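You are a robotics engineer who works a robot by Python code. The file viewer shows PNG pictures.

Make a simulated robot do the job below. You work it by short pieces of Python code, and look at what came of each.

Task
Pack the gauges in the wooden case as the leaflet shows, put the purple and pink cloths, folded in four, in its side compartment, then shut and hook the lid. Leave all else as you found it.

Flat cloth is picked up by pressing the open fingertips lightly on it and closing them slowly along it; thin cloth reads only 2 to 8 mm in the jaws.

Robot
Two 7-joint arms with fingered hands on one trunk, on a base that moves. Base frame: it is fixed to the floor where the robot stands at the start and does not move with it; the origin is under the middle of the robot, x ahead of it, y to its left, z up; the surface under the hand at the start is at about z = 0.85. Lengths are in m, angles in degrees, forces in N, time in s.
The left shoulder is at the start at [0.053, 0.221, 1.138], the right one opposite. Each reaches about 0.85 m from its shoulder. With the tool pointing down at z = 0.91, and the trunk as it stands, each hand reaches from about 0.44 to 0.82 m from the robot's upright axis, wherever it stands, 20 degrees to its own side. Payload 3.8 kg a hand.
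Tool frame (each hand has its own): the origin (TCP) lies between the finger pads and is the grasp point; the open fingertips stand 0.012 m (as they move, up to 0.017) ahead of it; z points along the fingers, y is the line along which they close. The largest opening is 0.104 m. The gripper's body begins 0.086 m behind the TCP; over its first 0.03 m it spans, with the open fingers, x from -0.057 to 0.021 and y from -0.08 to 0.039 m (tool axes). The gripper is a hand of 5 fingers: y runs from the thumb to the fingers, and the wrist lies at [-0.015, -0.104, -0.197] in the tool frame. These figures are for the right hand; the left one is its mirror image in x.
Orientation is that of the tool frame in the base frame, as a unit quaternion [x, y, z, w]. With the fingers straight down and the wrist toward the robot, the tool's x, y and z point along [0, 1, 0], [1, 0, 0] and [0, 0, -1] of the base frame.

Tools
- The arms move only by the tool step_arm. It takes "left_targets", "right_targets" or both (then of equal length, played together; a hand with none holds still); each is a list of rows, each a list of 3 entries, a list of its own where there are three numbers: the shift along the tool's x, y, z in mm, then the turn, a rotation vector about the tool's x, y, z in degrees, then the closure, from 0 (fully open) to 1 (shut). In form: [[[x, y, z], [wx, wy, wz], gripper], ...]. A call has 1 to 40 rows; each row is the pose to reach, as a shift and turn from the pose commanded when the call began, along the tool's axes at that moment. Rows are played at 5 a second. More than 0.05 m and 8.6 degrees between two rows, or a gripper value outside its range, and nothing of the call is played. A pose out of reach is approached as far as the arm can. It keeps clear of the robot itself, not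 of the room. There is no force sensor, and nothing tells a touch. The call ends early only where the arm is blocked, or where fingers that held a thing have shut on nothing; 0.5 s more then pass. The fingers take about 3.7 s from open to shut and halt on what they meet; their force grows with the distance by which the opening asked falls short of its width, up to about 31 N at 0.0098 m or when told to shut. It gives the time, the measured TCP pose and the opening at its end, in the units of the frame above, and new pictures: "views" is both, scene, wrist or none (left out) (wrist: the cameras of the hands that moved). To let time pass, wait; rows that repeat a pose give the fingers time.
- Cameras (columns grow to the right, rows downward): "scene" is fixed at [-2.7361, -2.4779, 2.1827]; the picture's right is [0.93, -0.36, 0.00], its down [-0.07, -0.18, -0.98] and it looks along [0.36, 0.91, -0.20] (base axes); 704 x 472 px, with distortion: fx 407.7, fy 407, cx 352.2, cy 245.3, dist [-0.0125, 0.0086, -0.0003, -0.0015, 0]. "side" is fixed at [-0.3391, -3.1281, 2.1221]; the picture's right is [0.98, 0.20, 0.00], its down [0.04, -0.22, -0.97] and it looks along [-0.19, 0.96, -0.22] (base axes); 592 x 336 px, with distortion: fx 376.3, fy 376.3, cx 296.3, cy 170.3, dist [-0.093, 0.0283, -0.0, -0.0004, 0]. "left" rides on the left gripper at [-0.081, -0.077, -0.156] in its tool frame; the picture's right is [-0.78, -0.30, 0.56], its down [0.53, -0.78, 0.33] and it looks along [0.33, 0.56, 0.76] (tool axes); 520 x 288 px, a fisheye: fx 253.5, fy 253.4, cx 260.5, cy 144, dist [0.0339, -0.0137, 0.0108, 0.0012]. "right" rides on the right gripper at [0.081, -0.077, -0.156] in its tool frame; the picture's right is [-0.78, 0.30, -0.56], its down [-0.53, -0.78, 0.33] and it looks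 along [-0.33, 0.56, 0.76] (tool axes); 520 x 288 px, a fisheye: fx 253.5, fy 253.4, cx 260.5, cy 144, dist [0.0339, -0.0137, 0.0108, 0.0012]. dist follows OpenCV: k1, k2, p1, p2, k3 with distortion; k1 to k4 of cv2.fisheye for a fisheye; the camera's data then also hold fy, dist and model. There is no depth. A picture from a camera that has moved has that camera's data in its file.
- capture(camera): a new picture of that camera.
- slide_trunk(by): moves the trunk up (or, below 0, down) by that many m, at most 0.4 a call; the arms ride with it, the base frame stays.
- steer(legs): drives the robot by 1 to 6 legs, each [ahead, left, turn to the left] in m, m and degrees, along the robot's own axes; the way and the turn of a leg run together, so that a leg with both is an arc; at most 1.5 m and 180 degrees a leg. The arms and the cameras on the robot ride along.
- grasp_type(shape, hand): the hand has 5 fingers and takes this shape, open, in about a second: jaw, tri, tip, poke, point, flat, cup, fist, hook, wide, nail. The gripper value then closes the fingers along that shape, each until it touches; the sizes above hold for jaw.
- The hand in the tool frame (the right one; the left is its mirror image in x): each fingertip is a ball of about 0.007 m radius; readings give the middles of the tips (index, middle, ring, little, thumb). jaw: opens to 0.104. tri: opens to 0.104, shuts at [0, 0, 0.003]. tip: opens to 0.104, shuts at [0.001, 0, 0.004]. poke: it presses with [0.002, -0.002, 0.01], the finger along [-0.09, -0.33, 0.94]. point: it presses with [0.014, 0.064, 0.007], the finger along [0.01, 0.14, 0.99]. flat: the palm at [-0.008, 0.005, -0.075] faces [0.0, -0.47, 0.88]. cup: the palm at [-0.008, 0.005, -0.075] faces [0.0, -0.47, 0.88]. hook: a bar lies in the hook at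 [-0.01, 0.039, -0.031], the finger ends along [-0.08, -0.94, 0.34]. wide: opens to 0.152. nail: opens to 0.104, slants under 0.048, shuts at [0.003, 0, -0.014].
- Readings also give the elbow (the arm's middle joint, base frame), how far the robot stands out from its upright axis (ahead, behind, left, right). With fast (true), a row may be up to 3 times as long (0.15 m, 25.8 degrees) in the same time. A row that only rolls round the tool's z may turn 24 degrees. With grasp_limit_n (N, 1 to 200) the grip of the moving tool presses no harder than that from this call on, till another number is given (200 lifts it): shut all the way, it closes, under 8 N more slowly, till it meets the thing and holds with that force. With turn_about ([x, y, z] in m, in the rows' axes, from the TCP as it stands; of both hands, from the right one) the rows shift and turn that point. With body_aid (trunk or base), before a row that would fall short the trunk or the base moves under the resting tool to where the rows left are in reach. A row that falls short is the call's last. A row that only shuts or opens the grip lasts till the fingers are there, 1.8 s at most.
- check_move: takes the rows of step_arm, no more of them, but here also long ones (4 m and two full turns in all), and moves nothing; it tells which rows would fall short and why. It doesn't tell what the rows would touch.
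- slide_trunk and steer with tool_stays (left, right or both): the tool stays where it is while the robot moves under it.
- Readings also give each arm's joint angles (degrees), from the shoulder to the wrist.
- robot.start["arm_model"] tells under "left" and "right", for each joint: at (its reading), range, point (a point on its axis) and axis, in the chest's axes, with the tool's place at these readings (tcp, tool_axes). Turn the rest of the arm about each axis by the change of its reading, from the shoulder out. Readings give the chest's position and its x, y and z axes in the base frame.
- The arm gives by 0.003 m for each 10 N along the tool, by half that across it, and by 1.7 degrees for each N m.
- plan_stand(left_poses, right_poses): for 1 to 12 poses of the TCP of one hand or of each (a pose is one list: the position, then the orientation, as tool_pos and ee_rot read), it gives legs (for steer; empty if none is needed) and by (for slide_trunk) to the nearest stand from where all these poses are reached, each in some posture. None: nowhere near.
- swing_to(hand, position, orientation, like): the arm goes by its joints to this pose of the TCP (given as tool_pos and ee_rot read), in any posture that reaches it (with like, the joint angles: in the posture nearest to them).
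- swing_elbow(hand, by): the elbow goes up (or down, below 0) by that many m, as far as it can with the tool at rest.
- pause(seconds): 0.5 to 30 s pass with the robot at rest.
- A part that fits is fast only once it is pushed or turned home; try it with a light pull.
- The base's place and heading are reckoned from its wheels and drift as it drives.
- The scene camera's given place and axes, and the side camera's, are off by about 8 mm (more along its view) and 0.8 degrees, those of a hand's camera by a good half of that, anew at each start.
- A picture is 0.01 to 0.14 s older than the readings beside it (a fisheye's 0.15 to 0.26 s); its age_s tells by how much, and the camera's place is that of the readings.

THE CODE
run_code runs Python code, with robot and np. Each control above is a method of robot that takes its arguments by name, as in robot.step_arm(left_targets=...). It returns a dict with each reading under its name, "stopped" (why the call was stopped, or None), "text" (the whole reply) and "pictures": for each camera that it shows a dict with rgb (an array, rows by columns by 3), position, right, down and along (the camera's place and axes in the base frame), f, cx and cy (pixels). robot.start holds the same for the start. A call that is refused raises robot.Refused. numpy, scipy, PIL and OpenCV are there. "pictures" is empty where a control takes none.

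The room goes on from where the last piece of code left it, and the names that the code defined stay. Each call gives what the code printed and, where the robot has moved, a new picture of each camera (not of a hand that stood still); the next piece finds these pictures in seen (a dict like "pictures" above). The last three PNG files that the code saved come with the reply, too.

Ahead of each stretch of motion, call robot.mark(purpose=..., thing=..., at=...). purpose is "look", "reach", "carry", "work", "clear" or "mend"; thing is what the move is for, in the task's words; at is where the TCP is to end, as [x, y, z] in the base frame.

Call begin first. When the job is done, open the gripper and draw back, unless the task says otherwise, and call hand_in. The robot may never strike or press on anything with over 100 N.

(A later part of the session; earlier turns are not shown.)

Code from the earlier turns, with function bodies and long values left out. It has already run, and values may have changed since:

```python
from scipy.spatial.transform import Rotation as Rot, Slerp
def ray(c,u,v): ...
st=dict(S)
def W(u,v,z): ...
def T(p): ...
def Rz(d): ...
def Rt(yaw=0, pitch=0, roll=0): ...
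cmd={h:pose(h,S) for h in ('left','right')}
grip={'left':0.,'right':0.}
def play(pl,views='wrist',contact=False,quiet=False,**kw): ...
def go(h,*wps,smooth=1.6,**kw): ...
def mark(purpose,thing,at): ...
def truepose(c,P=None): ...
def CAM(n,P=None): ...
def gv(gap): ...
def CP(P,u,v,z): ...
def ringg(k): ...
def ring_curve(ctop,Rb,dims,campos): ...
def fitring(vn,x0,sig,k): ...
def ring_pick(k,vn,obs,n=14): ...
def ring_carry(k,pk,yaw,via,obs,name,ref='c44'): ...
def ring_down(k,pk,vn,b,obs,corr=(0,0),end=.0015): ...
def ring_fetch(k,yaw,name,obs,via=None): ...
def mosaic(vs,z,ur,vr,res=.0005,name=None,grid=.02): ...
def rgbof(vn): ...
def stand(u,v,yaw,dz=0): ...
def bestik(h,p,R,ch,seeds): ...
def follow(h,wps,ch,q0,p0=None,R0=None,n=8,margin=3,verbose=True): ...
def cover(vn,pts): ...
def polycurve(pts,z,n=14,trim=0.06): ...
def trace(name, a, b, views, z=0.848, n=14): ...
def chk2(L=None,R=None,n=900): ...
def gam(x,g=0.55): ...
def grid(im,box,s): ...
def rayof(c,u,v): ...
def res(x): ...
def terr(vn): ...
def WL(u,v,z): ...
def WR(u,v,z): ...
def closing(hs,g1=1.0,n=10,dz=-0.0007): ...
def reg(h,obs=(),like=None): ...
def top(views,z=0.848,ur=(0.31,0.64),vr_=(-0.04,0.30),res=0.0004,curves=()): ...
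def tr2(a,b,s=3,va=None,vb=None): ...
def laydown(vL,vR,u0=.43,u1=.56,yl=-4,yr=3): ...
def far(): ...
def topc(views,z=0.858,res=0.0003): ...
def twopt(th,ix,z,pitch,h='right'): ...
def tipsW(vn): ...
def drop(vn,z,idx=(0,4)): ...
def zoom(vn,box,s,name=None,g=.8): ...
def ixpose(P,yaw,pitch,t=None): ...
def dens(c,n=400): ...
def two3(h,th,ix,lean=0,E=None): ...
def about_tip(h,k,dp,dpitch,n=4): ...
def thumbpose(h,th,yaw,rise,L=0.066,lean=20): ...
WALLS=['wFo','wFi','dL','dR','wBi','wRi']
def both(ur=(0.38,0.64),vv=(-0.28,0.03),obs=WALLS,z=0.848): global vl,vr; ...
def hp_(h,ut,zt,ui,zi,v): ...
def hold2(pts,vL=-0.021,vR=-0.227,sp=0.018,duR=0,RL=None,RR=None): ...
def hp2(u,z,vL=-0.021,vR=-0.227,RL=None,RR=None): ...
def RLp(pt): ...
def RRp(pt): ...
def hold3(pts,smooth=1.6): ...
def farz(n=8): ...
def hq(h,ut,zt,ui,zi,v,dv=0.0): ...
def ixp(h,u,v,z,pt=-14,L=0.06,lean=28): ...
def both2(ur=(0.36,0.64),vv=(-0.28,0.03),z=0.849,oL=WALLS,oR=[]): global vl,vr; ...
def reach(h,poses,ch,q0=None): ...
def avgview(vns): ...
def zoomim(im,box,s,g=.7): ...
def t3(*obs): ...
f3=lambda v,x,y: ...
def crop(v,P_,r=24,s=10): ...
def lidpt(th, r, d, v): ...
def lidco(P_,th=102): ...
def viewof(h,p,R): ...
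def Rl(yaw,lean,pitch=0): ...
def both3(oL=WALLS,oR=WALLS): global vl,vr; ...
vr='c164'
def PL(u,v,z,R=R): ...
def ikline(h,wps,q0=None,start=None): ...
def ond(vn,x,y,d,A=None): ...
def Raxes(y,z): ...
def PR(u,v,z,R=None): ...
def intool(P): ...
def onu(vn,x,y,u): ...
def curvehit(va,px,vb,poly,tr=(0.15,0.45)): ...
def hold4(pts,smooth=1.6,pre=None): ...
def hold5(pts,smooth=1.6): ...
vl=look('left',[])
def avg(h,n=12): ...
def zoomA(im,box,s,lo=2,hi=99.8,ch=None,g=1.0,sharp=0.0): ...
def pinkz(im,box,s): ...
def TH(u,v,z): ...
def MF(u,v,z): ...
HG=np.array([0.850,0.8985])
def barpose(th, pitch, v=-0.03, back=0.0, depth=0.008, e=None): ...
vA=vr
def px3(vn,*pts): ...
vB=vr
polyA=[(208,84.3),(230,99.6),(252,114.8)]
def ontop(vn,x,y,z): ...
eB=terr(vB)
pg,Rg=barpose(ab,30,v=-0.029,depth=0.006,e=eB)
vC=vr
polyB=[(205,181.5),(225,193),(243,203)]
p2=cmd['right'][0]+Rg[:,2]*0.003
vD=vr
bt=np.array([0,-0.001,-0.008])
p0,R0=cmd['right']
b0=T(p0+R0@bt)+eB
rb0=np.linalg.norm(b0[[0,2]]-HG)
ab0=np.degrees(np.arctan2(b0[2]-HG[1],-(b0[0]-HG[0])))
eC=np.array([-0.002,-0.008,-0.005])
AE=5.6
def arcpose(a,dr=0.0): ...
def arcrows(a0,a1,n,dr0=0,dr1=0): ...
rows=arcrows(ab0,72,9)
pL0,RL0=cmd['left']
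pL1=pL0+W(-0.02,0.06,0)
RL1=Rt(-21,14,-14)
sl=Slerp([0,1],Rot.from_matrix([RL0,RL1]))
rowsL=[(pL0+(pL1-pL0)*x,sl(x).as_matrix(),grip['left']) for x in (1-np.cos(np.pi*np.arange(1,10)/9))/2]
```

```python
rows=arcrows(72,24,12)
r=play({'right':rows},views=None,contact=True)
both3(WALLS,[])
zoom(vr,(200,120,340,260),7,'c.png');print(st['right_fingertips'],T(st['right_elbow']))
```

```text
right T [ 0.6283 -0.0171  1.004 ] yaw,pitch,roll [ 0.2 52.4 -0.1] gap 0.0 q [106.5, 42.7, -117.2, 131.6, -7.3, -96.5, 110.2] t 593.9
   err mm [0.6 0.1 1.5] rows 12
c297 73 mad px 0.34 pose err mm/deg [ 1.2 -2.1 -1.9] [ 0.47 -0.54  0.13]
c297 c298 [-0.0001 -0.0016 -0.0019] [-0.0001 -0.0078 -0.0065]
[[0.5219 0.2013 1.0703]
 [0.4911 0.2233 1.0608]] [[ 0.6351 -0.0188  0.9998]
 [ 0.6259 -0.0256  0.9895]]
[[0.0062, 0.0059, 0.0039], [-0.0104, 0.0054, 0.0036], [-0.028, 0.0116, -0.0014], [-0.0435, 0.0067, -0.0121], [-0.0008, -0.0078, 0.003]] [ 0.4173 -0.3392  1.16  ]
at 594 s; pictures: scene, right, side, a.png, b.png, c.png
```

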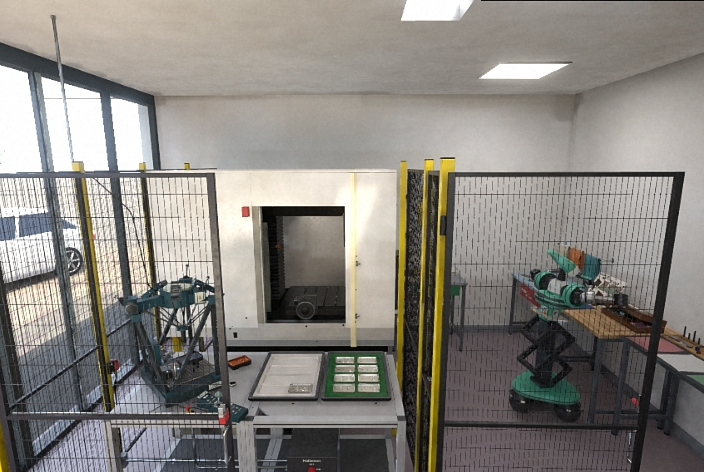

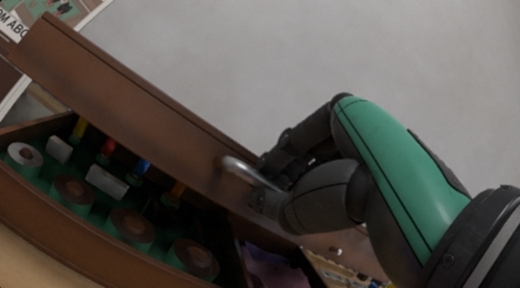

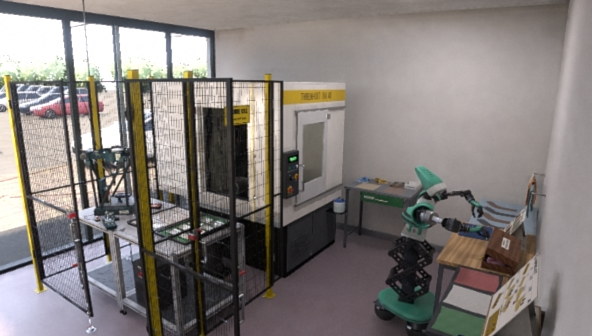

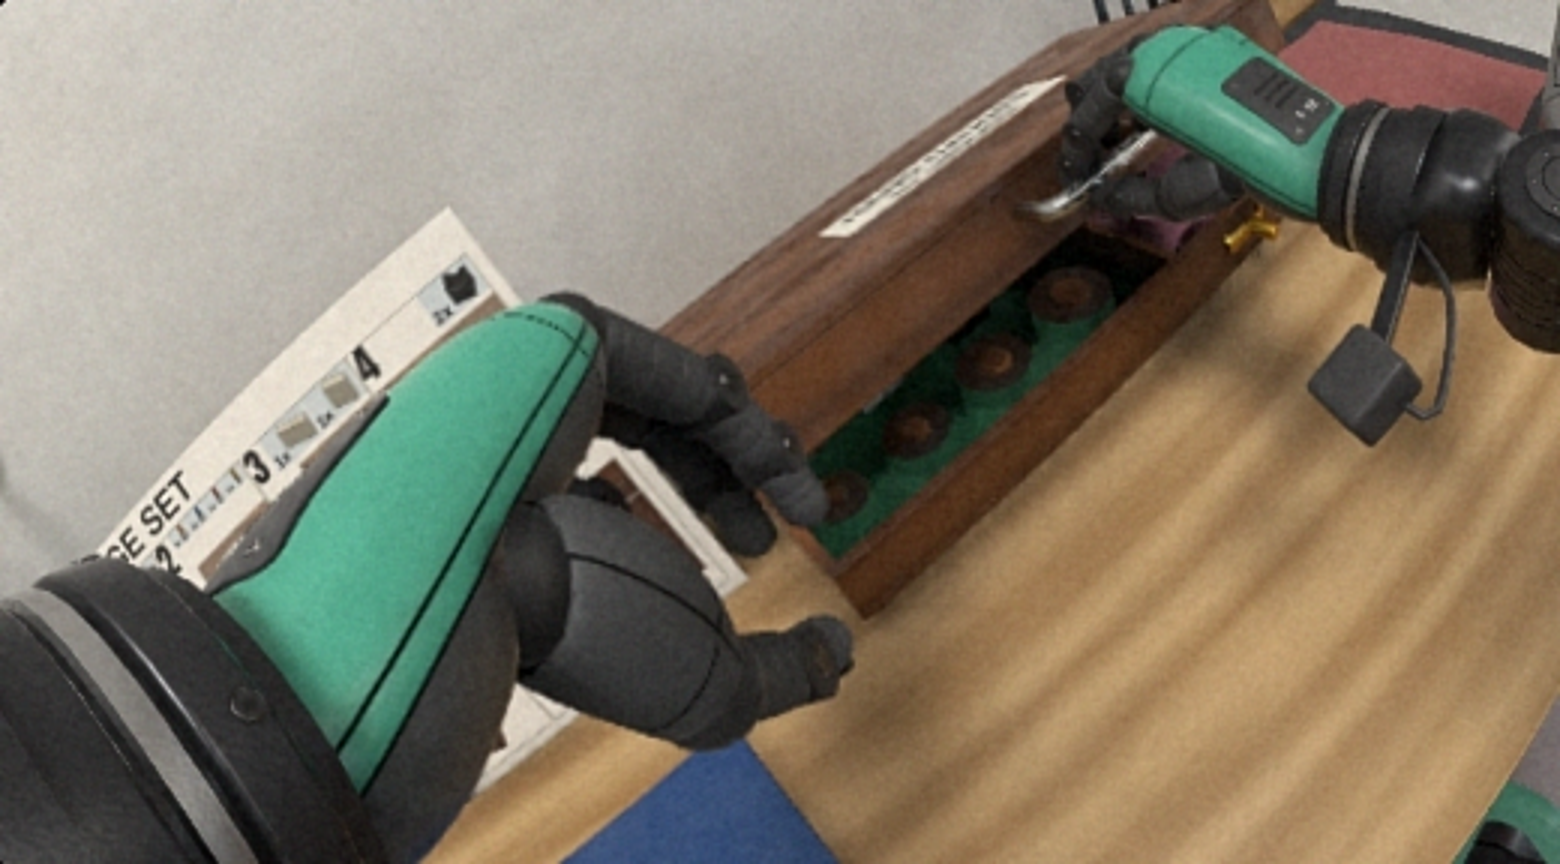

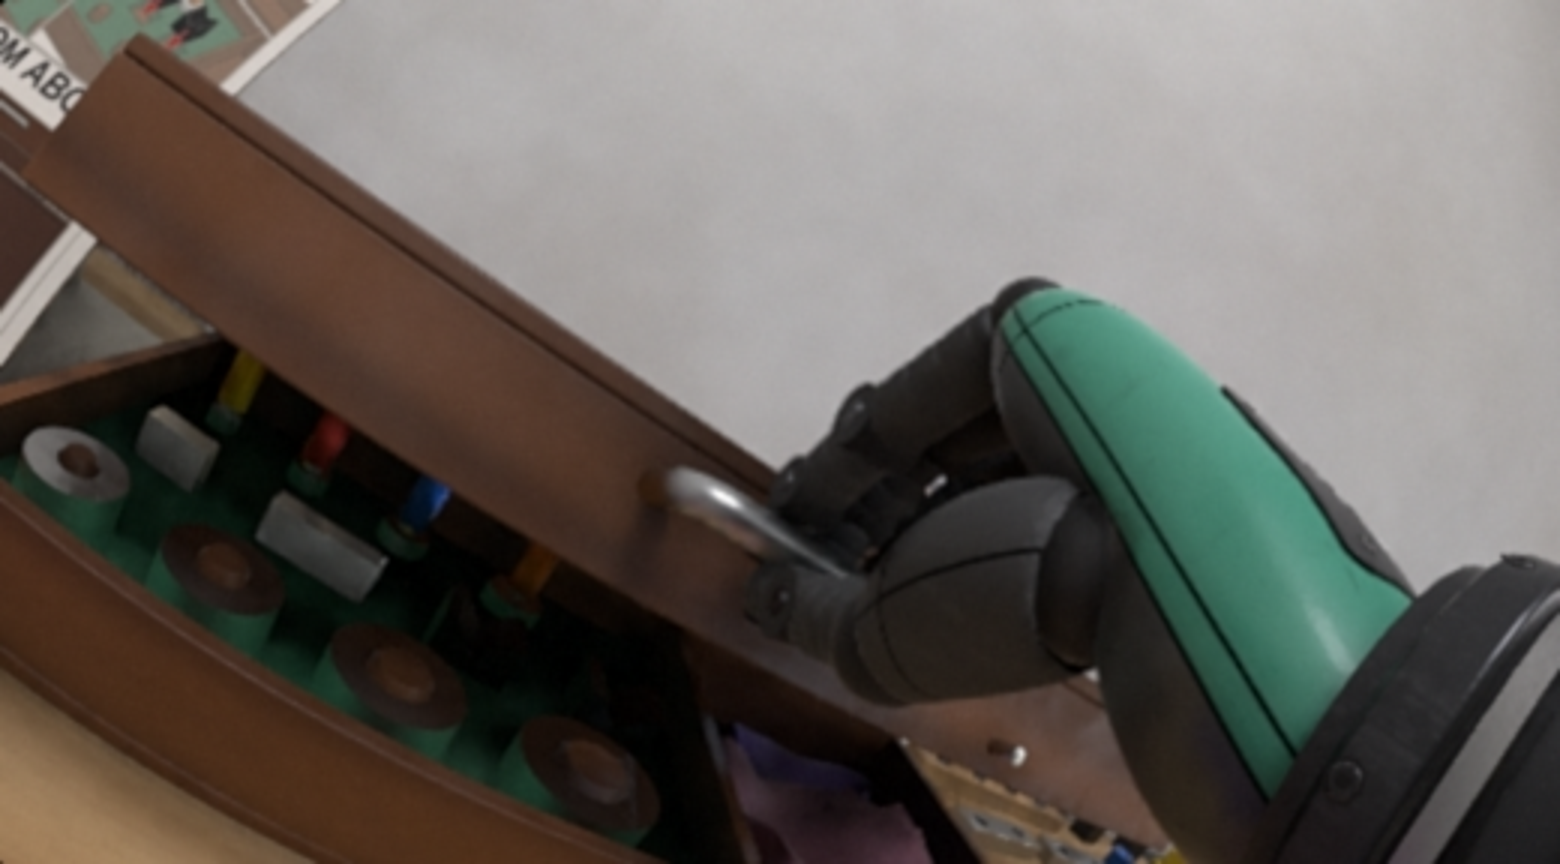

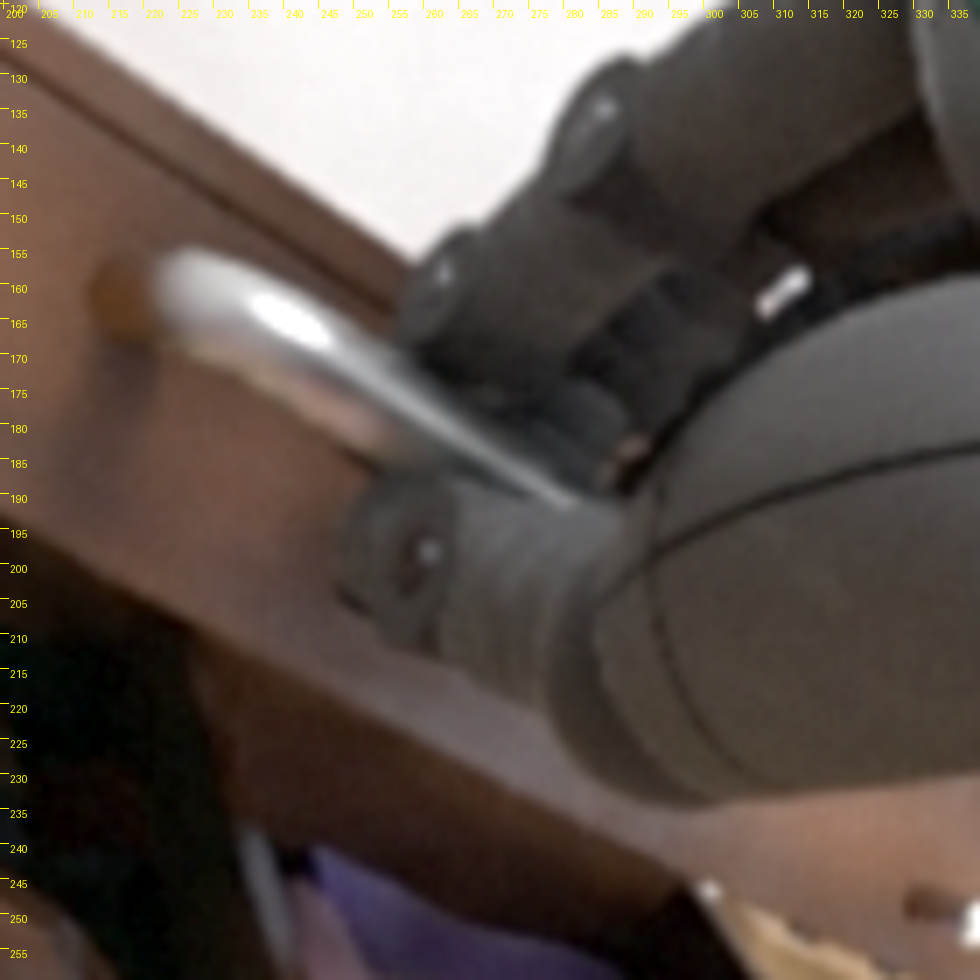

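```python
rows=arcrows(24,5.8,8)
print([np.round(T(p),3).tolist() for p,R,g in rows])
r=play({'right':rows},views=None,contact=True)
both3([],[])
zoom(vr,(60,60,420,288),4,'c.png');print(st['right_fingertips'],T(st['right_elbow']))
```

```text
[[0.625, -0.017, 0.996], [0.622, -0.017, 0.987], [0.618, -0.017, 0.977], [0.615, -0.017, 0.965], [0.612, -0.017, 0.953], [0.61, -0.017, 0.942], [0.609, -0.017, 0.932], [0.608, -0.017, 0.926]]
right T [ 0.6075 -0.0161  0.9269] yaw,pitch,roll [ 0.6 57.9 -0.2] gap 0.0 q [90.3, 39.1, -120.9, 125.4, -27.7, -102.6, 113.8] t 596.0
   err mm [-0.4  1.   1.3] rows 8
c299 c300 [-0.0001 -0.0016 -0.0019] [-0.0001 -0.0078 -0.0065]
[[0.5218 0.2017 1.0701]
 [0.4909 0.2237 1.0606]] [[ 0.614  -0.0177  0.9234]
 [ 0.6067 -0.0237  0.914 ]]
[[0.0062, 0.0059, 0.0039], [-0.0104, 0.0054, 0.0036], [-0.028, 0.0116, -0.0014], [-0.0425, 0.0081, -0.0119], [0.0001, -0.0058, 0.0027]] [ 0.4212 -0.3246  1.0918]
at 596 s; pictures: scene, right, side, a.png, b.png, c.png
```

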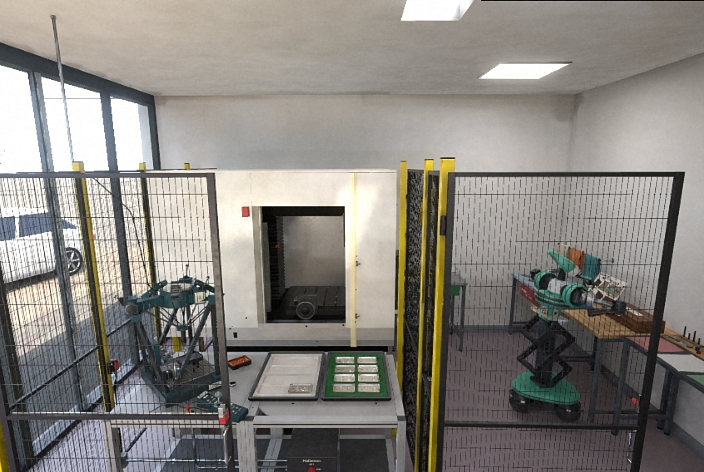

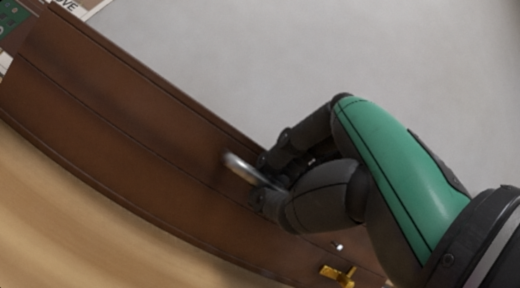

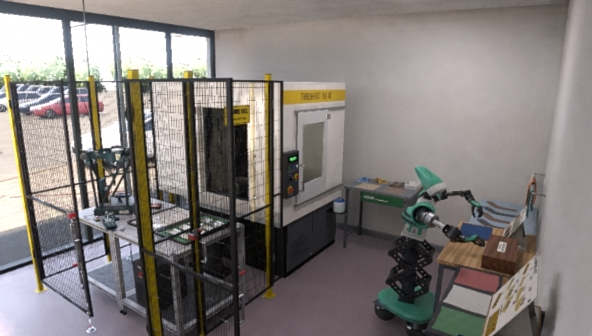

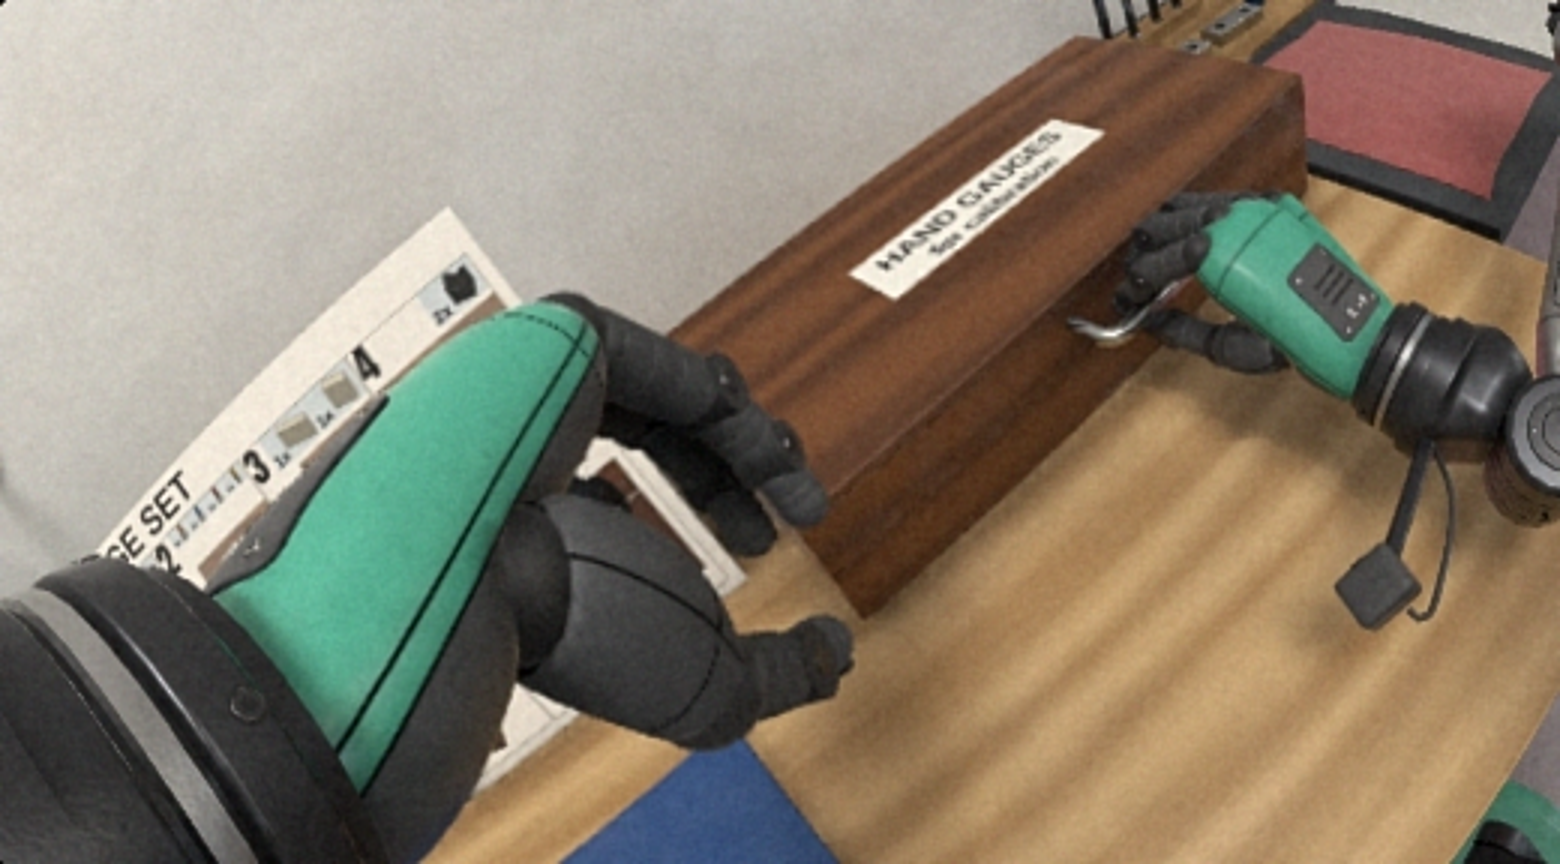

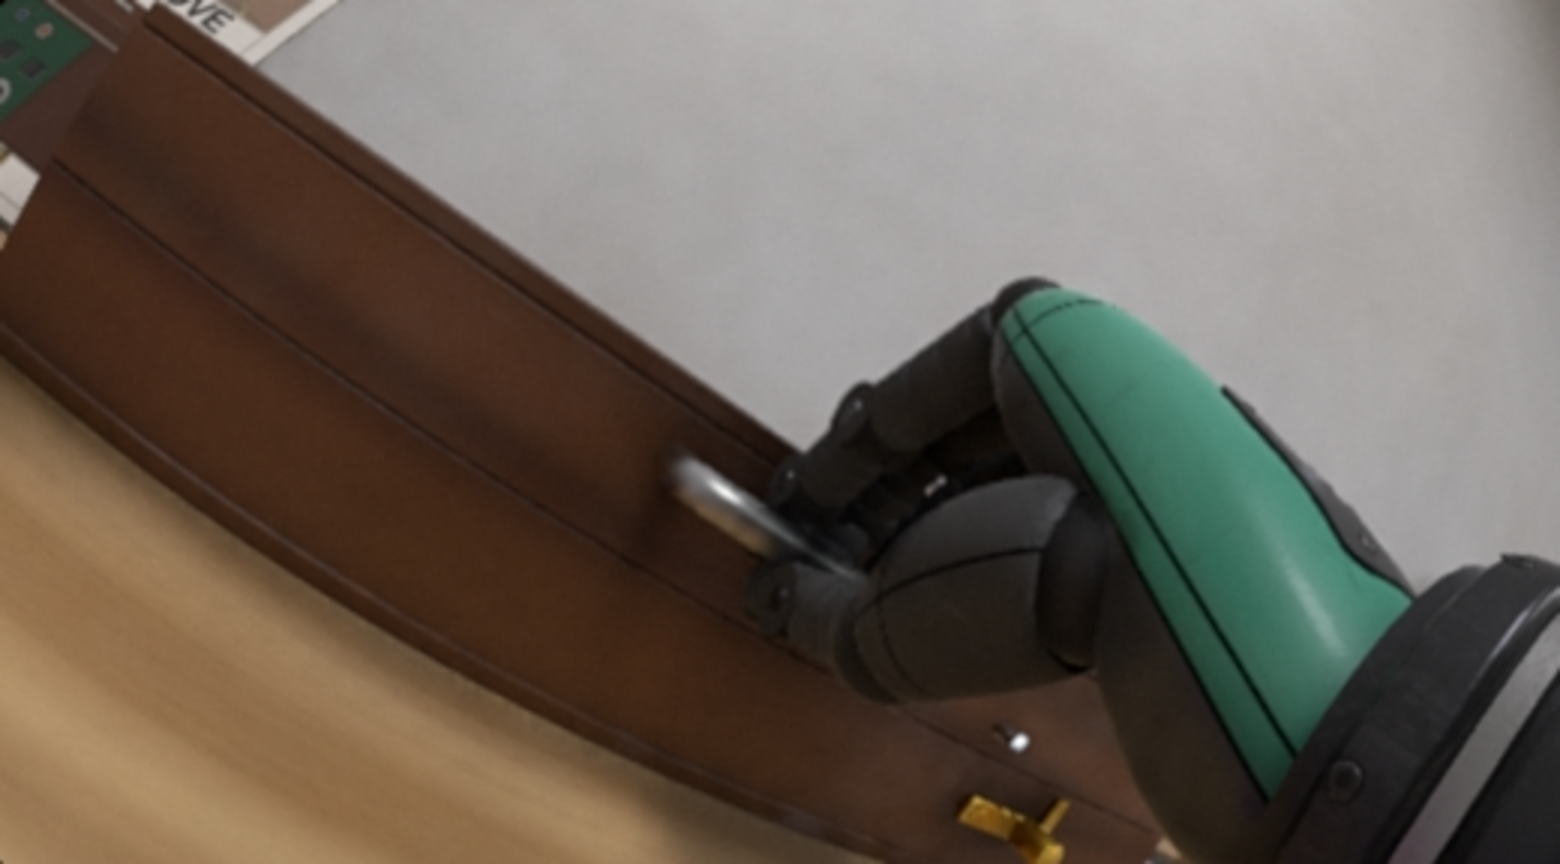

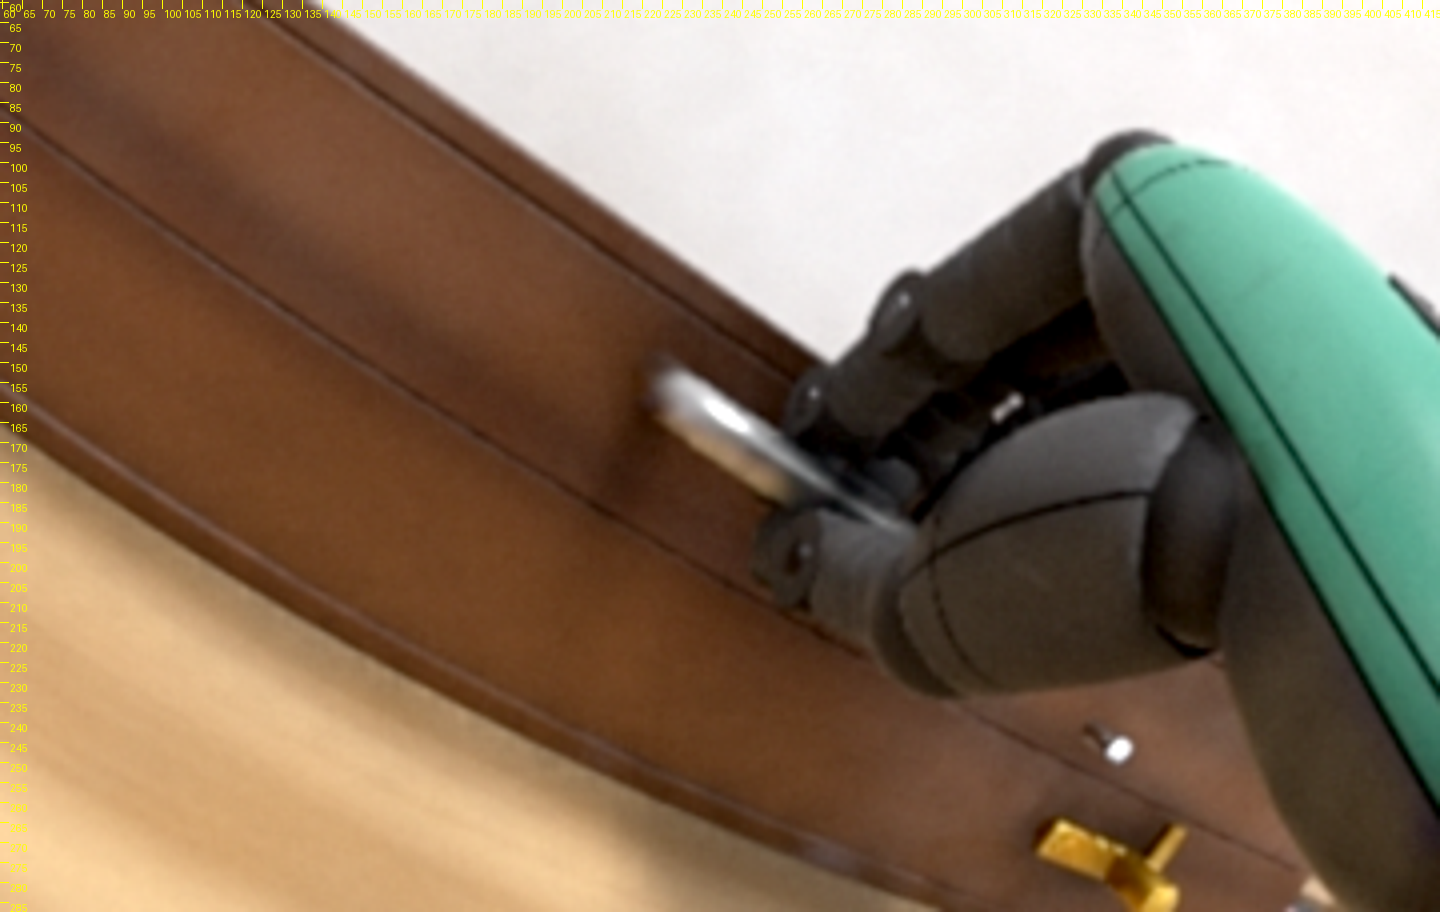

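```python
vE=vr
im=avg('right',10)
zoomA(im,(305,232,375,288),18,lo=1,hi=99.5,g=0.8).save('a.png')
print(px3(vE,(0.618,-0.1434,0.8798),(0.600,-0.170,0.880),(0.618,-0.184,0.880),(0.626,-0.137,0.905))/3-.5)
def onu(vn,x,y,u):
    c=CAM(vn);rr=ray(c,x,y);o=T(c['position']);d=T(np.array(c['position'])+rr)-o
    return o+d*(u-o[0])/d[0]
print('pin base',onu(vE,333,243.5,0.6255),'pin tip',onu(vE,339,247,0.614),'pivot',onu(vE,327,272,0.618),'tip',onu(vE,354,267,0.618),'seam',onu(vE,330,254,0.6255))
def Rh(p,lean=0,yaw=0):
    # y along -v (thumb on the left), fingers down and p degrees ahead; lean>0: hand leans to the right, about u
    z=np.array([np.sin(np.radians(p)),0,-np.cos(np.radians(p))]);y=np.array([0,-1.,0]);x=np.cross(y,z)
    M=Rot.from_euler('z',yaw,degrees=True).as_matrix()@Rot.from_euler('x',lean,degrees=True).as_matrix()@np.stack([x,y,z],1)
    return Rz(-21)@M
print(Rz(-21)@np.array([1,0,0]),W(1,0,0))
for p in (25,35,45):
  for lean in (0,20,40,60):
    R1=Rh(p,lean);a=W(0.603,-0.162,0.886)
    print(p,lean,np.round(T(R1[:,2]),2),np.round(T(R1[:,1]),2),ikline('right',[(W(0.57,-0.02,0.95),cmd['right'][1]),(a-R1[:,2]*0.06,R1),(a,R1)]))
print(robot.start['arm_model']['right'])
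```

```text
[[327.1667 267.8333]
 [351.8333 282.5   ]
 [349.1667 276.1667]
 [333.1667 242.8333]]
pin base [ 0.6255 -0.1371  0.9043] pin tip [ 0.614  -0.1352  0.9057] pivot [ 0.618  -0.1473  0.8755] tip [ 0.618  -0.1811  0.8922] seam [ 0.6255 -0.1427  0.8929]
[ 0.9336 -0.3584  0.    ] [ 0.9336 -0.3584  0.    ]
25 0 [ 0.42 -0.   -0.91] [-0. -1.  0.] (np.float64(0.0), [21, -12, -9, 116, -56, -107, 88])
25 20 [ 0.42  0.31 -0.85] [ 0.   -0.94 -0.34] (np.float64(0.0), [23, -21, 5, 122, -44, -107, 82])
25 40 [ 0.42  0.58 -0.69] [ 0.   -0.77 -0.64] (np.float64(0.0), [73, 74, -73, 123, 64, -77, 165])
25 60 [ 0.42  0.78 -0.45] [ 0.   -0.5  -0.87] (np.float64(0.2), [83, 84, -88, 121, 80, -52, 156])
35 0 [ 0.57 -0.   -0.82] [-0. -1.  0.] (np.float64(0.0), [16, -1, -16, 121, -49, -106, 102])
35 20 [ 0.57  0.28 -0.77] [ 0.   -0.94 -0.34] (np.float64(0.0), [16, -7, -4, 127, -33, -106, 101])
35 40 [ 0.57  0.53 -0.63] [ 0.   -0.77 -0.64] (np.float64(0.0), [33, 65, -32, 129, 44, -87, 168])
35 60 [ 0.57  0.71 -0.41] [ 0.   -0.5  -0.87] (np.float64(6.5), [15, 76, -19, 127, 61, -59, 169])
45 0 [ 0.71  0.   -0.71] [-0. -1.  0.] (np.float64(0.0), [14, 12, -24, 124, -43, -106, 119])
45 20 [ 0.71  0.24 -0.66] [ 0.   -0.94 -0.34] (np.float64(0.0), [13, 17, -15, 130, -19, -106, 129])
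45 40 [ 0.71  0.45 -0.54] [ 0.   -0.77 -0.64] (np.float64(8.0), [18, 52, -20, 133, 25, -92, 168])
45 60 [ 0.71  0.61 -0.35] [ 0.   -0.5  -0.87] (np.float64(14.1), [4, 14, 9, 132, 23, -92, 138])
{'at': [-21.34, 60.86, 71.54, 121.09, 81.66, -97.31, 3.26], 'range': [[-66.0, 170.0], [-23.0, 147.0], [-147.0, 147.0], [2.0, 144.0], [-164.0, 164.0], [-115.0, 115.0], [-172.0, 172.0]], 'point': [[0.0397, -0.1519, 0.0002], [0.0397, -0.221, 0.0003], [0.0242, -0.2975, -0.0395], [0.0056, -0.4897, -0.1128], [0.0734, -0.5131, -0.0306], [0.2077, -0.5007, 0.147], [0.247, -0.5006, 0.1085]], 'axis': [[0.0, -1.0, 0.0001], [-0.9315, 0.0001, 0.3638], [-0.1772, -0.8735, -0.4535], [-0.783, -0.1541, 0.6026], [0.6021, 0.0555, 0.7965], [0.0409, -0.9984, 0.0386], [0.7143, 0.0022, -0.6998]], 'slides': [False, False, False, False, False, False, False], 'tcp': [0.3404, -0.4852, -0.0324], 'tool_axes': [[-0.0011, 1.0, 0.002], [0.9888, 0.0008, 0.1493], [0.1493, 0.0021, -0.9888]]}
at 596 s; pictures: a.png
```

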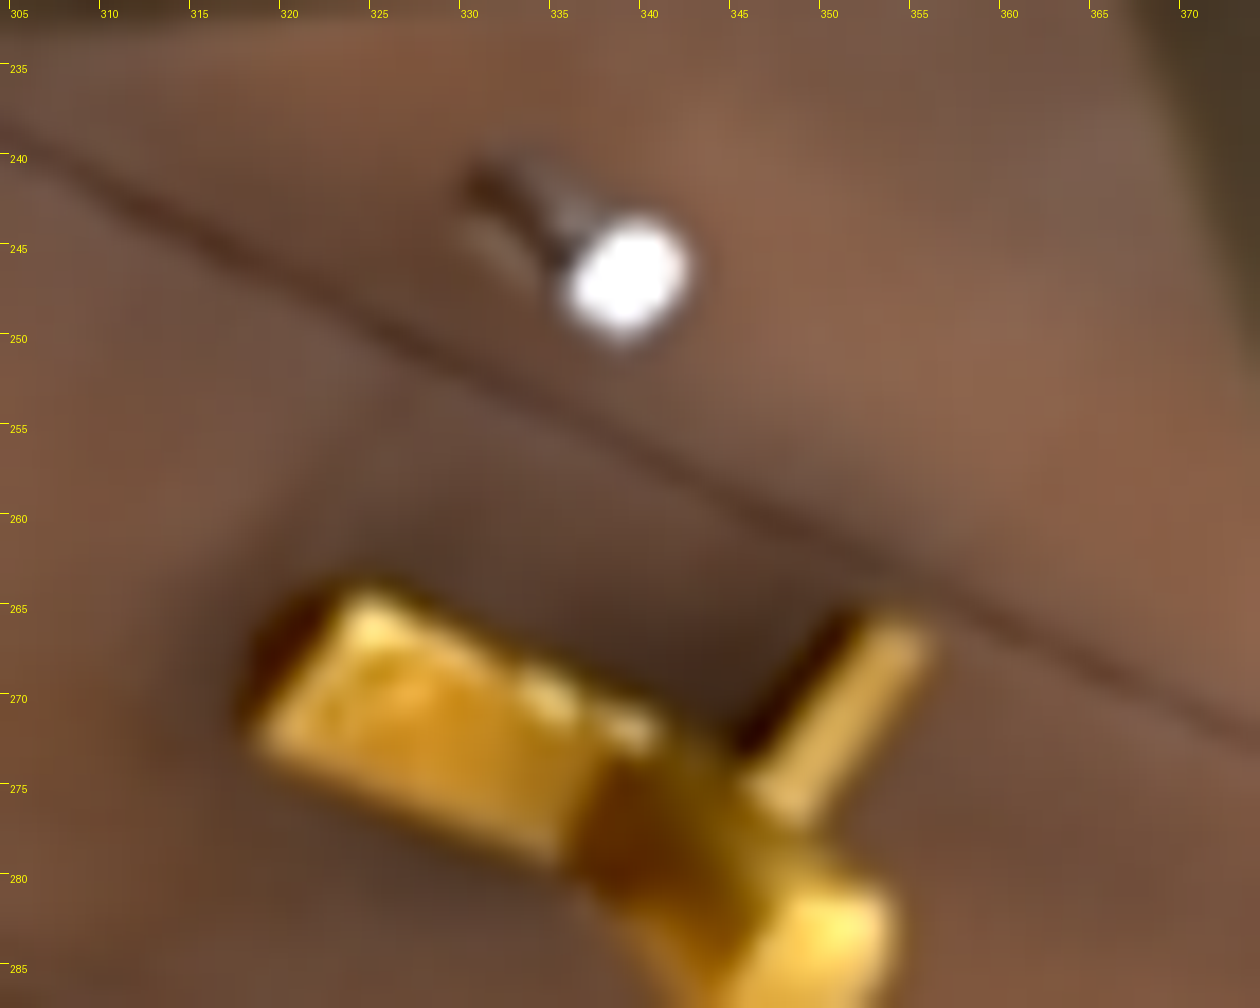

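```python
tT=np.array([0,-0.060,0.002]);eH=np.array([-0.001,-0.008,-0.005])
def TH(u,v,z,R): return W(*(np.array([u,v,z])-eH))-R@tT
CV,CZ,RK=-0.1440,0.8798,0.0266
def thumbat(ph,D=0.015,u=0.606):
    a=np.radians(ph);return (u,CV-RK*np.cos(a)-D*np.sin(a),CZ+RK*np.sin(a)-D*np.cos(a))
for yaw in (0,10,20):
  for pit in (52,55,58):
    R1=Rt(yaw,pit,0)
    w=[(W(0.575,-0.018,0.947),cmd['right'][1]),(TH(0.552,-0.1706,0.866,R1),R1),(TH(*thumbat(0),R1),R1)]
    print(yaw,pit,ikline('right',w),ikline('right',w+[(TH(*thumbat(a),R1),R1) for a in (30,60,90)]), np.round(T(w[-1][0]+R1@np.array([-0.011,0.059,0.004]))+eH,3))
```

```text
0 52 (np.float64(0.0), [101, 70, -130, 130, -33, -76, 120]) (np.float64(0.0), [106, 71, -128, 134, -26, -75, 114]) [ 0.681 -0.182  0.957]
0 55 (np.float64(0.0), [100, 69, -132, 129, -37, -79, 122]) (np.float64(0.0), [105, 71, -129, 134, -31, -78, 116]) [ 0.676 -0.182  0.961]
0 58 (np.float64(0.0), [100, 67, -133, 128, -40, -82, 123]) (np.float64(0.0), [105, 70, -131, 134, -35, -81, 118]) [ 0.671 -0.182  0.965]
10 52 (np.float64(0.0), [104, 76, -133, 129, -42, -61, 124]) (np.float64(0.0), [109, 78, -131, 133, -34, -60, 117]) [ 0.682 -0.168  0.957]
10 55 (np.float64(0.0), [103, 75, -135, 128, -46, -65, 126]) (np.float64(0.0), [108, 77, -132, 133, -39, -62, 119]) [ 0.677 -0.169  0.961]
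10 58 (np.float64(0.0), [103, 74, -137, 128, -50, -68, 129]) (np.float64(0.0), [108, 77, -134, 133, -43, -65, 122]) [ 0.672 -0.17   0.965]
20 52 (np.float64(0.0), [106, 80, -134, 126, -53, -47, 131]) (np.float64(0.0), [110, 83, -131, 131, -43, -44, 123]) [ 0.68  -0.155  0.957]
20 55 (np.float64(0.0), [105, 80, -136, 126, -58, -51, 135]) (np.float64(0.0), [110, 83, -133, 131, -49, -47, 127]) [ 0.675 -0.157  0.961]
20 58 (np.float64(0.0), [105, 79, -138, 125, -62, -55, 138]) (np.float64(0.0), [110, 82, -135, 130, -54, -50, 130]) [ 0.671 -0.159  0.965]
at 596 s; pictures: none, as the robot has not moved
```

```python
p0,R0=cmd['right'];RH=Rt(8,58,0)
pr=W(0.574,-0.018,0.947)
mark('clear','lid handle',pr)
r=play({'right':[(p0,R0,gv(0.016))]},views=None,contact=True,quiet=True)
print(st['right_finger_gap'],st['right_fingertips'])
ppre=TH(0.574,-0.174,0.865,RH);print(T(ppre))
mark('reach','hook',TH(*thumbat(0),RH))
r=go('right',(pr,R0,gv(0.038),0.02),(W(0.570,-0.11,0.944),Rt(5,58,0),gv(0.078),0.03),(TH(0.553,-0.177,0.868,RH),RH,0.0,0.025),(ppre,RH,0.0,0.012),views=None)
both3([],[])
vF=vr
print(st['right_fingertips'],T(st['right_elbow']));print(tipsW(vr))
```

```text
0.0157 [[0.0057, 0.0147, 0.0037], [-0.0112, 0.0157, 0.0035], [-0.0289, 0.0174, -0.0003], [-0.0428, 0.0179, -0.0122], [0.0003, -0.0156, 0.0031]]
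[ 0.6048 -0.1618  0.9219]
right T [ 0.6033 -0.1597  0.9236] yaw,pitch,roll [ 7.6 57.5 -0. ] gap 0.097 q [86.2, 79.6, -121.2, 134.1, -51.5, -69.8, 121.7] t 600.2
   err mm [-1.5  2.1  1.7] rows 12
c301 c302 [-0.0001 -0.0016 -0.0019] [-0.0006 -0.0077 -0.0065]
[[0.5216 0.2019 1.0702]
 [0.4907 0.2239 1.0606]] [[ 0.6355 -0.1579  0.9614]
 [ 0.5721 -0.1715  0.8654]]
[[0.0061, 0.0554, 0.0048], [-0.0112, 0.0595, 0.0041], [-0.028, 0.0597, 0.0005], [-0.0425, 0.0561, -0.0182], [-0.001, -0.0602, 0.0016]] [ 0.2738 -0.4649  1.1099]
[[ 0.6355 -0.1579  0.9614]
 [ 0.639  -0.175   0.9651]
 [ 0.638  -0.192   0.9671]
 [ 0.622  -0.2084  0.9739]
 [ 0.5721 -0.1715  0.8654]]
at 601 s; pictures: scene, right, side, a.png, b.png
```

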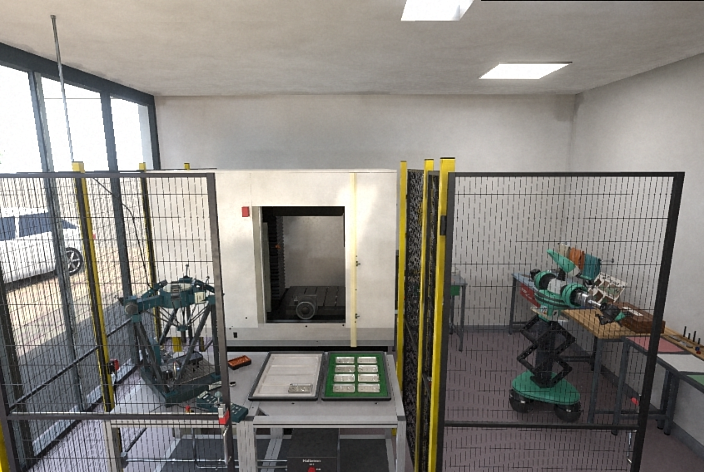

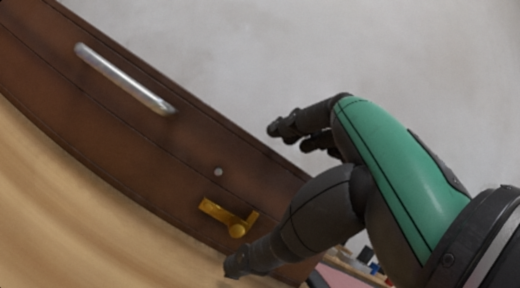

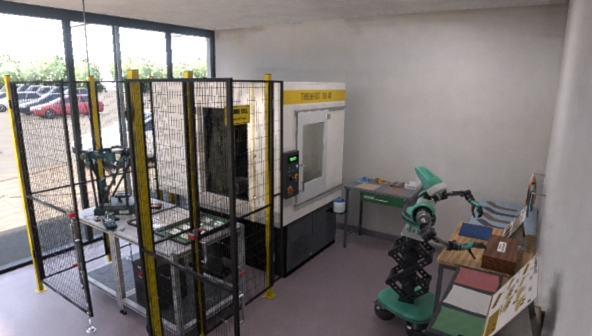

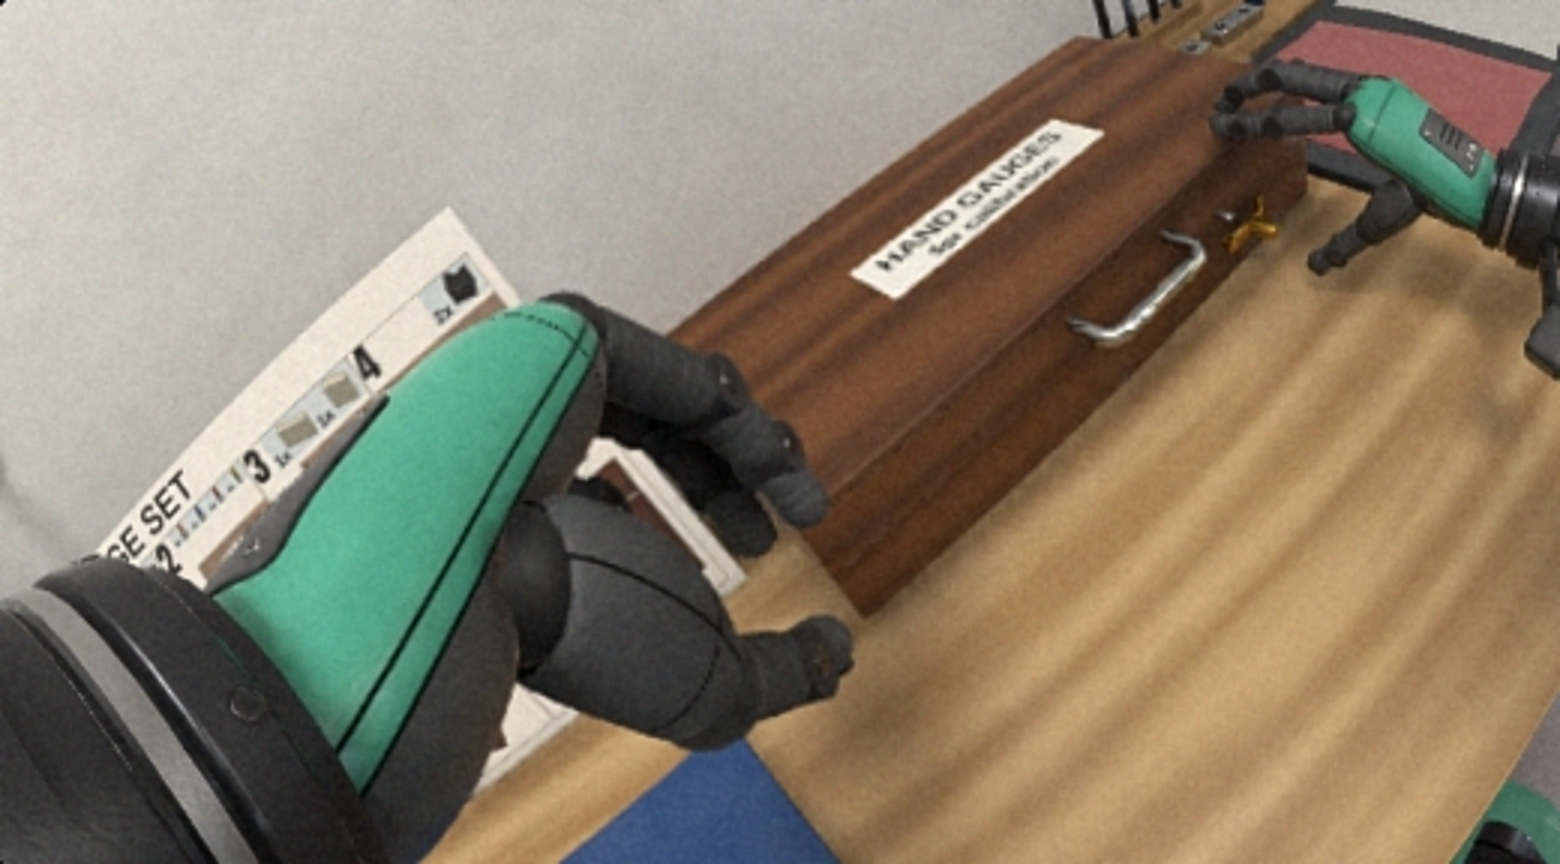

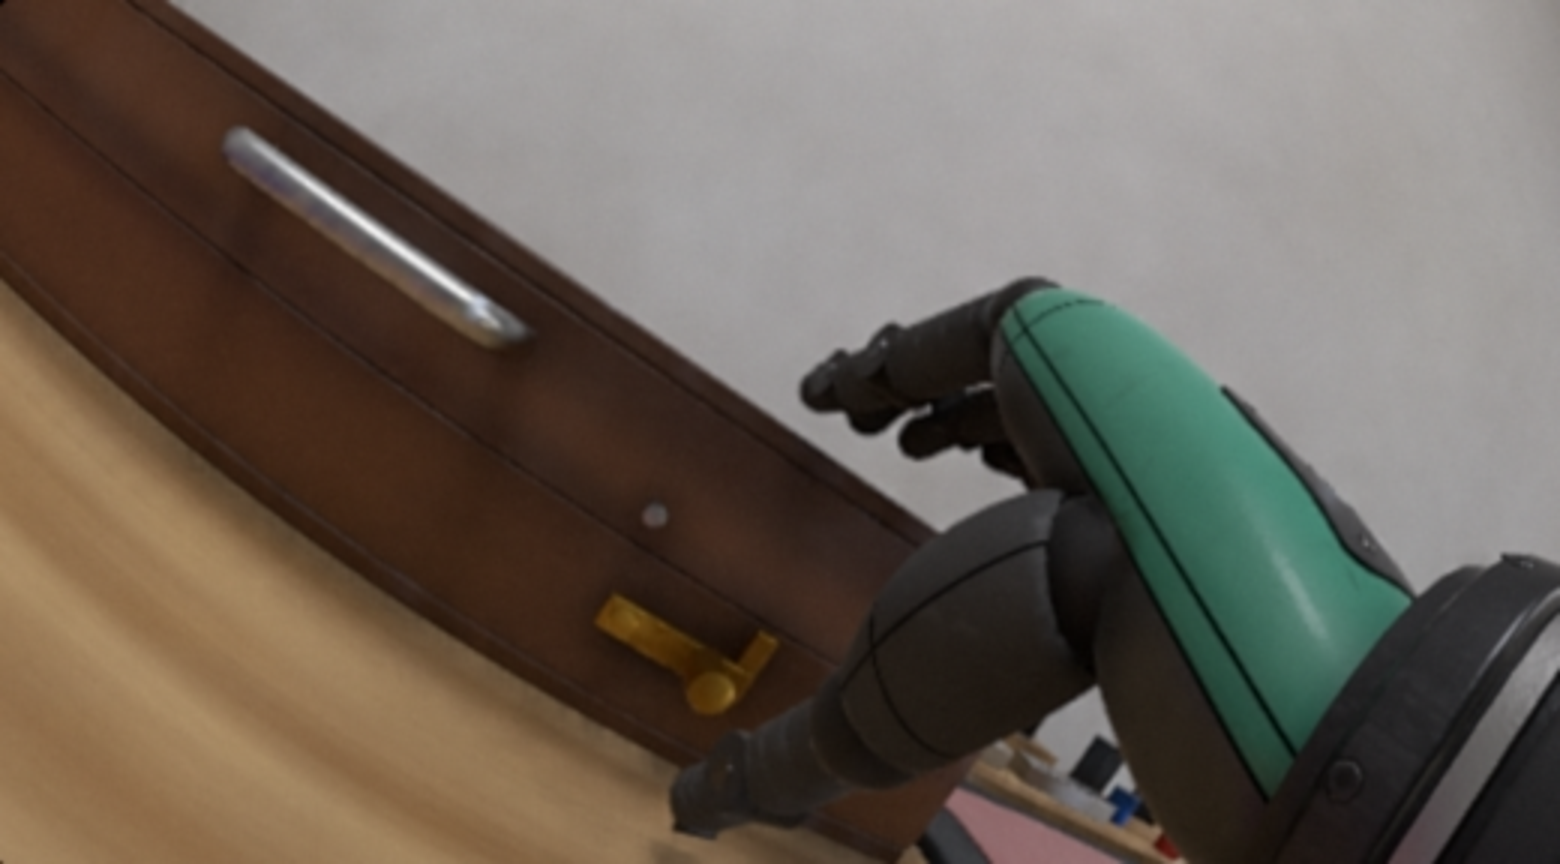

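```python
imR=avg('right',10);imL=avg('left',14)
zoomA(imR,(185,158,295,288),9,lo=1,hi=99.7,g=0.7).save('a.png')
zoomA(imL,(398,52,478,102),18,lo=1,hi=99.7,g=0.7).save('b.png')
kn=[(0.618,-0.1440,0.8798),(0.600,-0.1706,0.8798),(0.617,-0.1706,0.8798),(0.614,-0.137,0.908),tuple(tipsW(vF)[4])]
print(px3(vF,*kn)/3-.5);print(px3(vl,*kn)/3-.5)
print(T(CAM(vF)['position']),T(CAM(vl)['position']))
```

```text
[[209.1667 205.5   ]
 [240.5    230.1667]
 [237.1667 221.8333]
 [221.5    172.1667]
 [236.5    264.8333]]
[[410.8333  80.8333]
 [424.5     76.5   ]
 [417.5     74.1667]
 [409.8333  71.8333]
 [436.5     86.5   ]]
[ 0.4255 -0.1037  0.9313] [0.3821 0.2203 1.2151]
at 605 s; pictures: a.png, b.png
```

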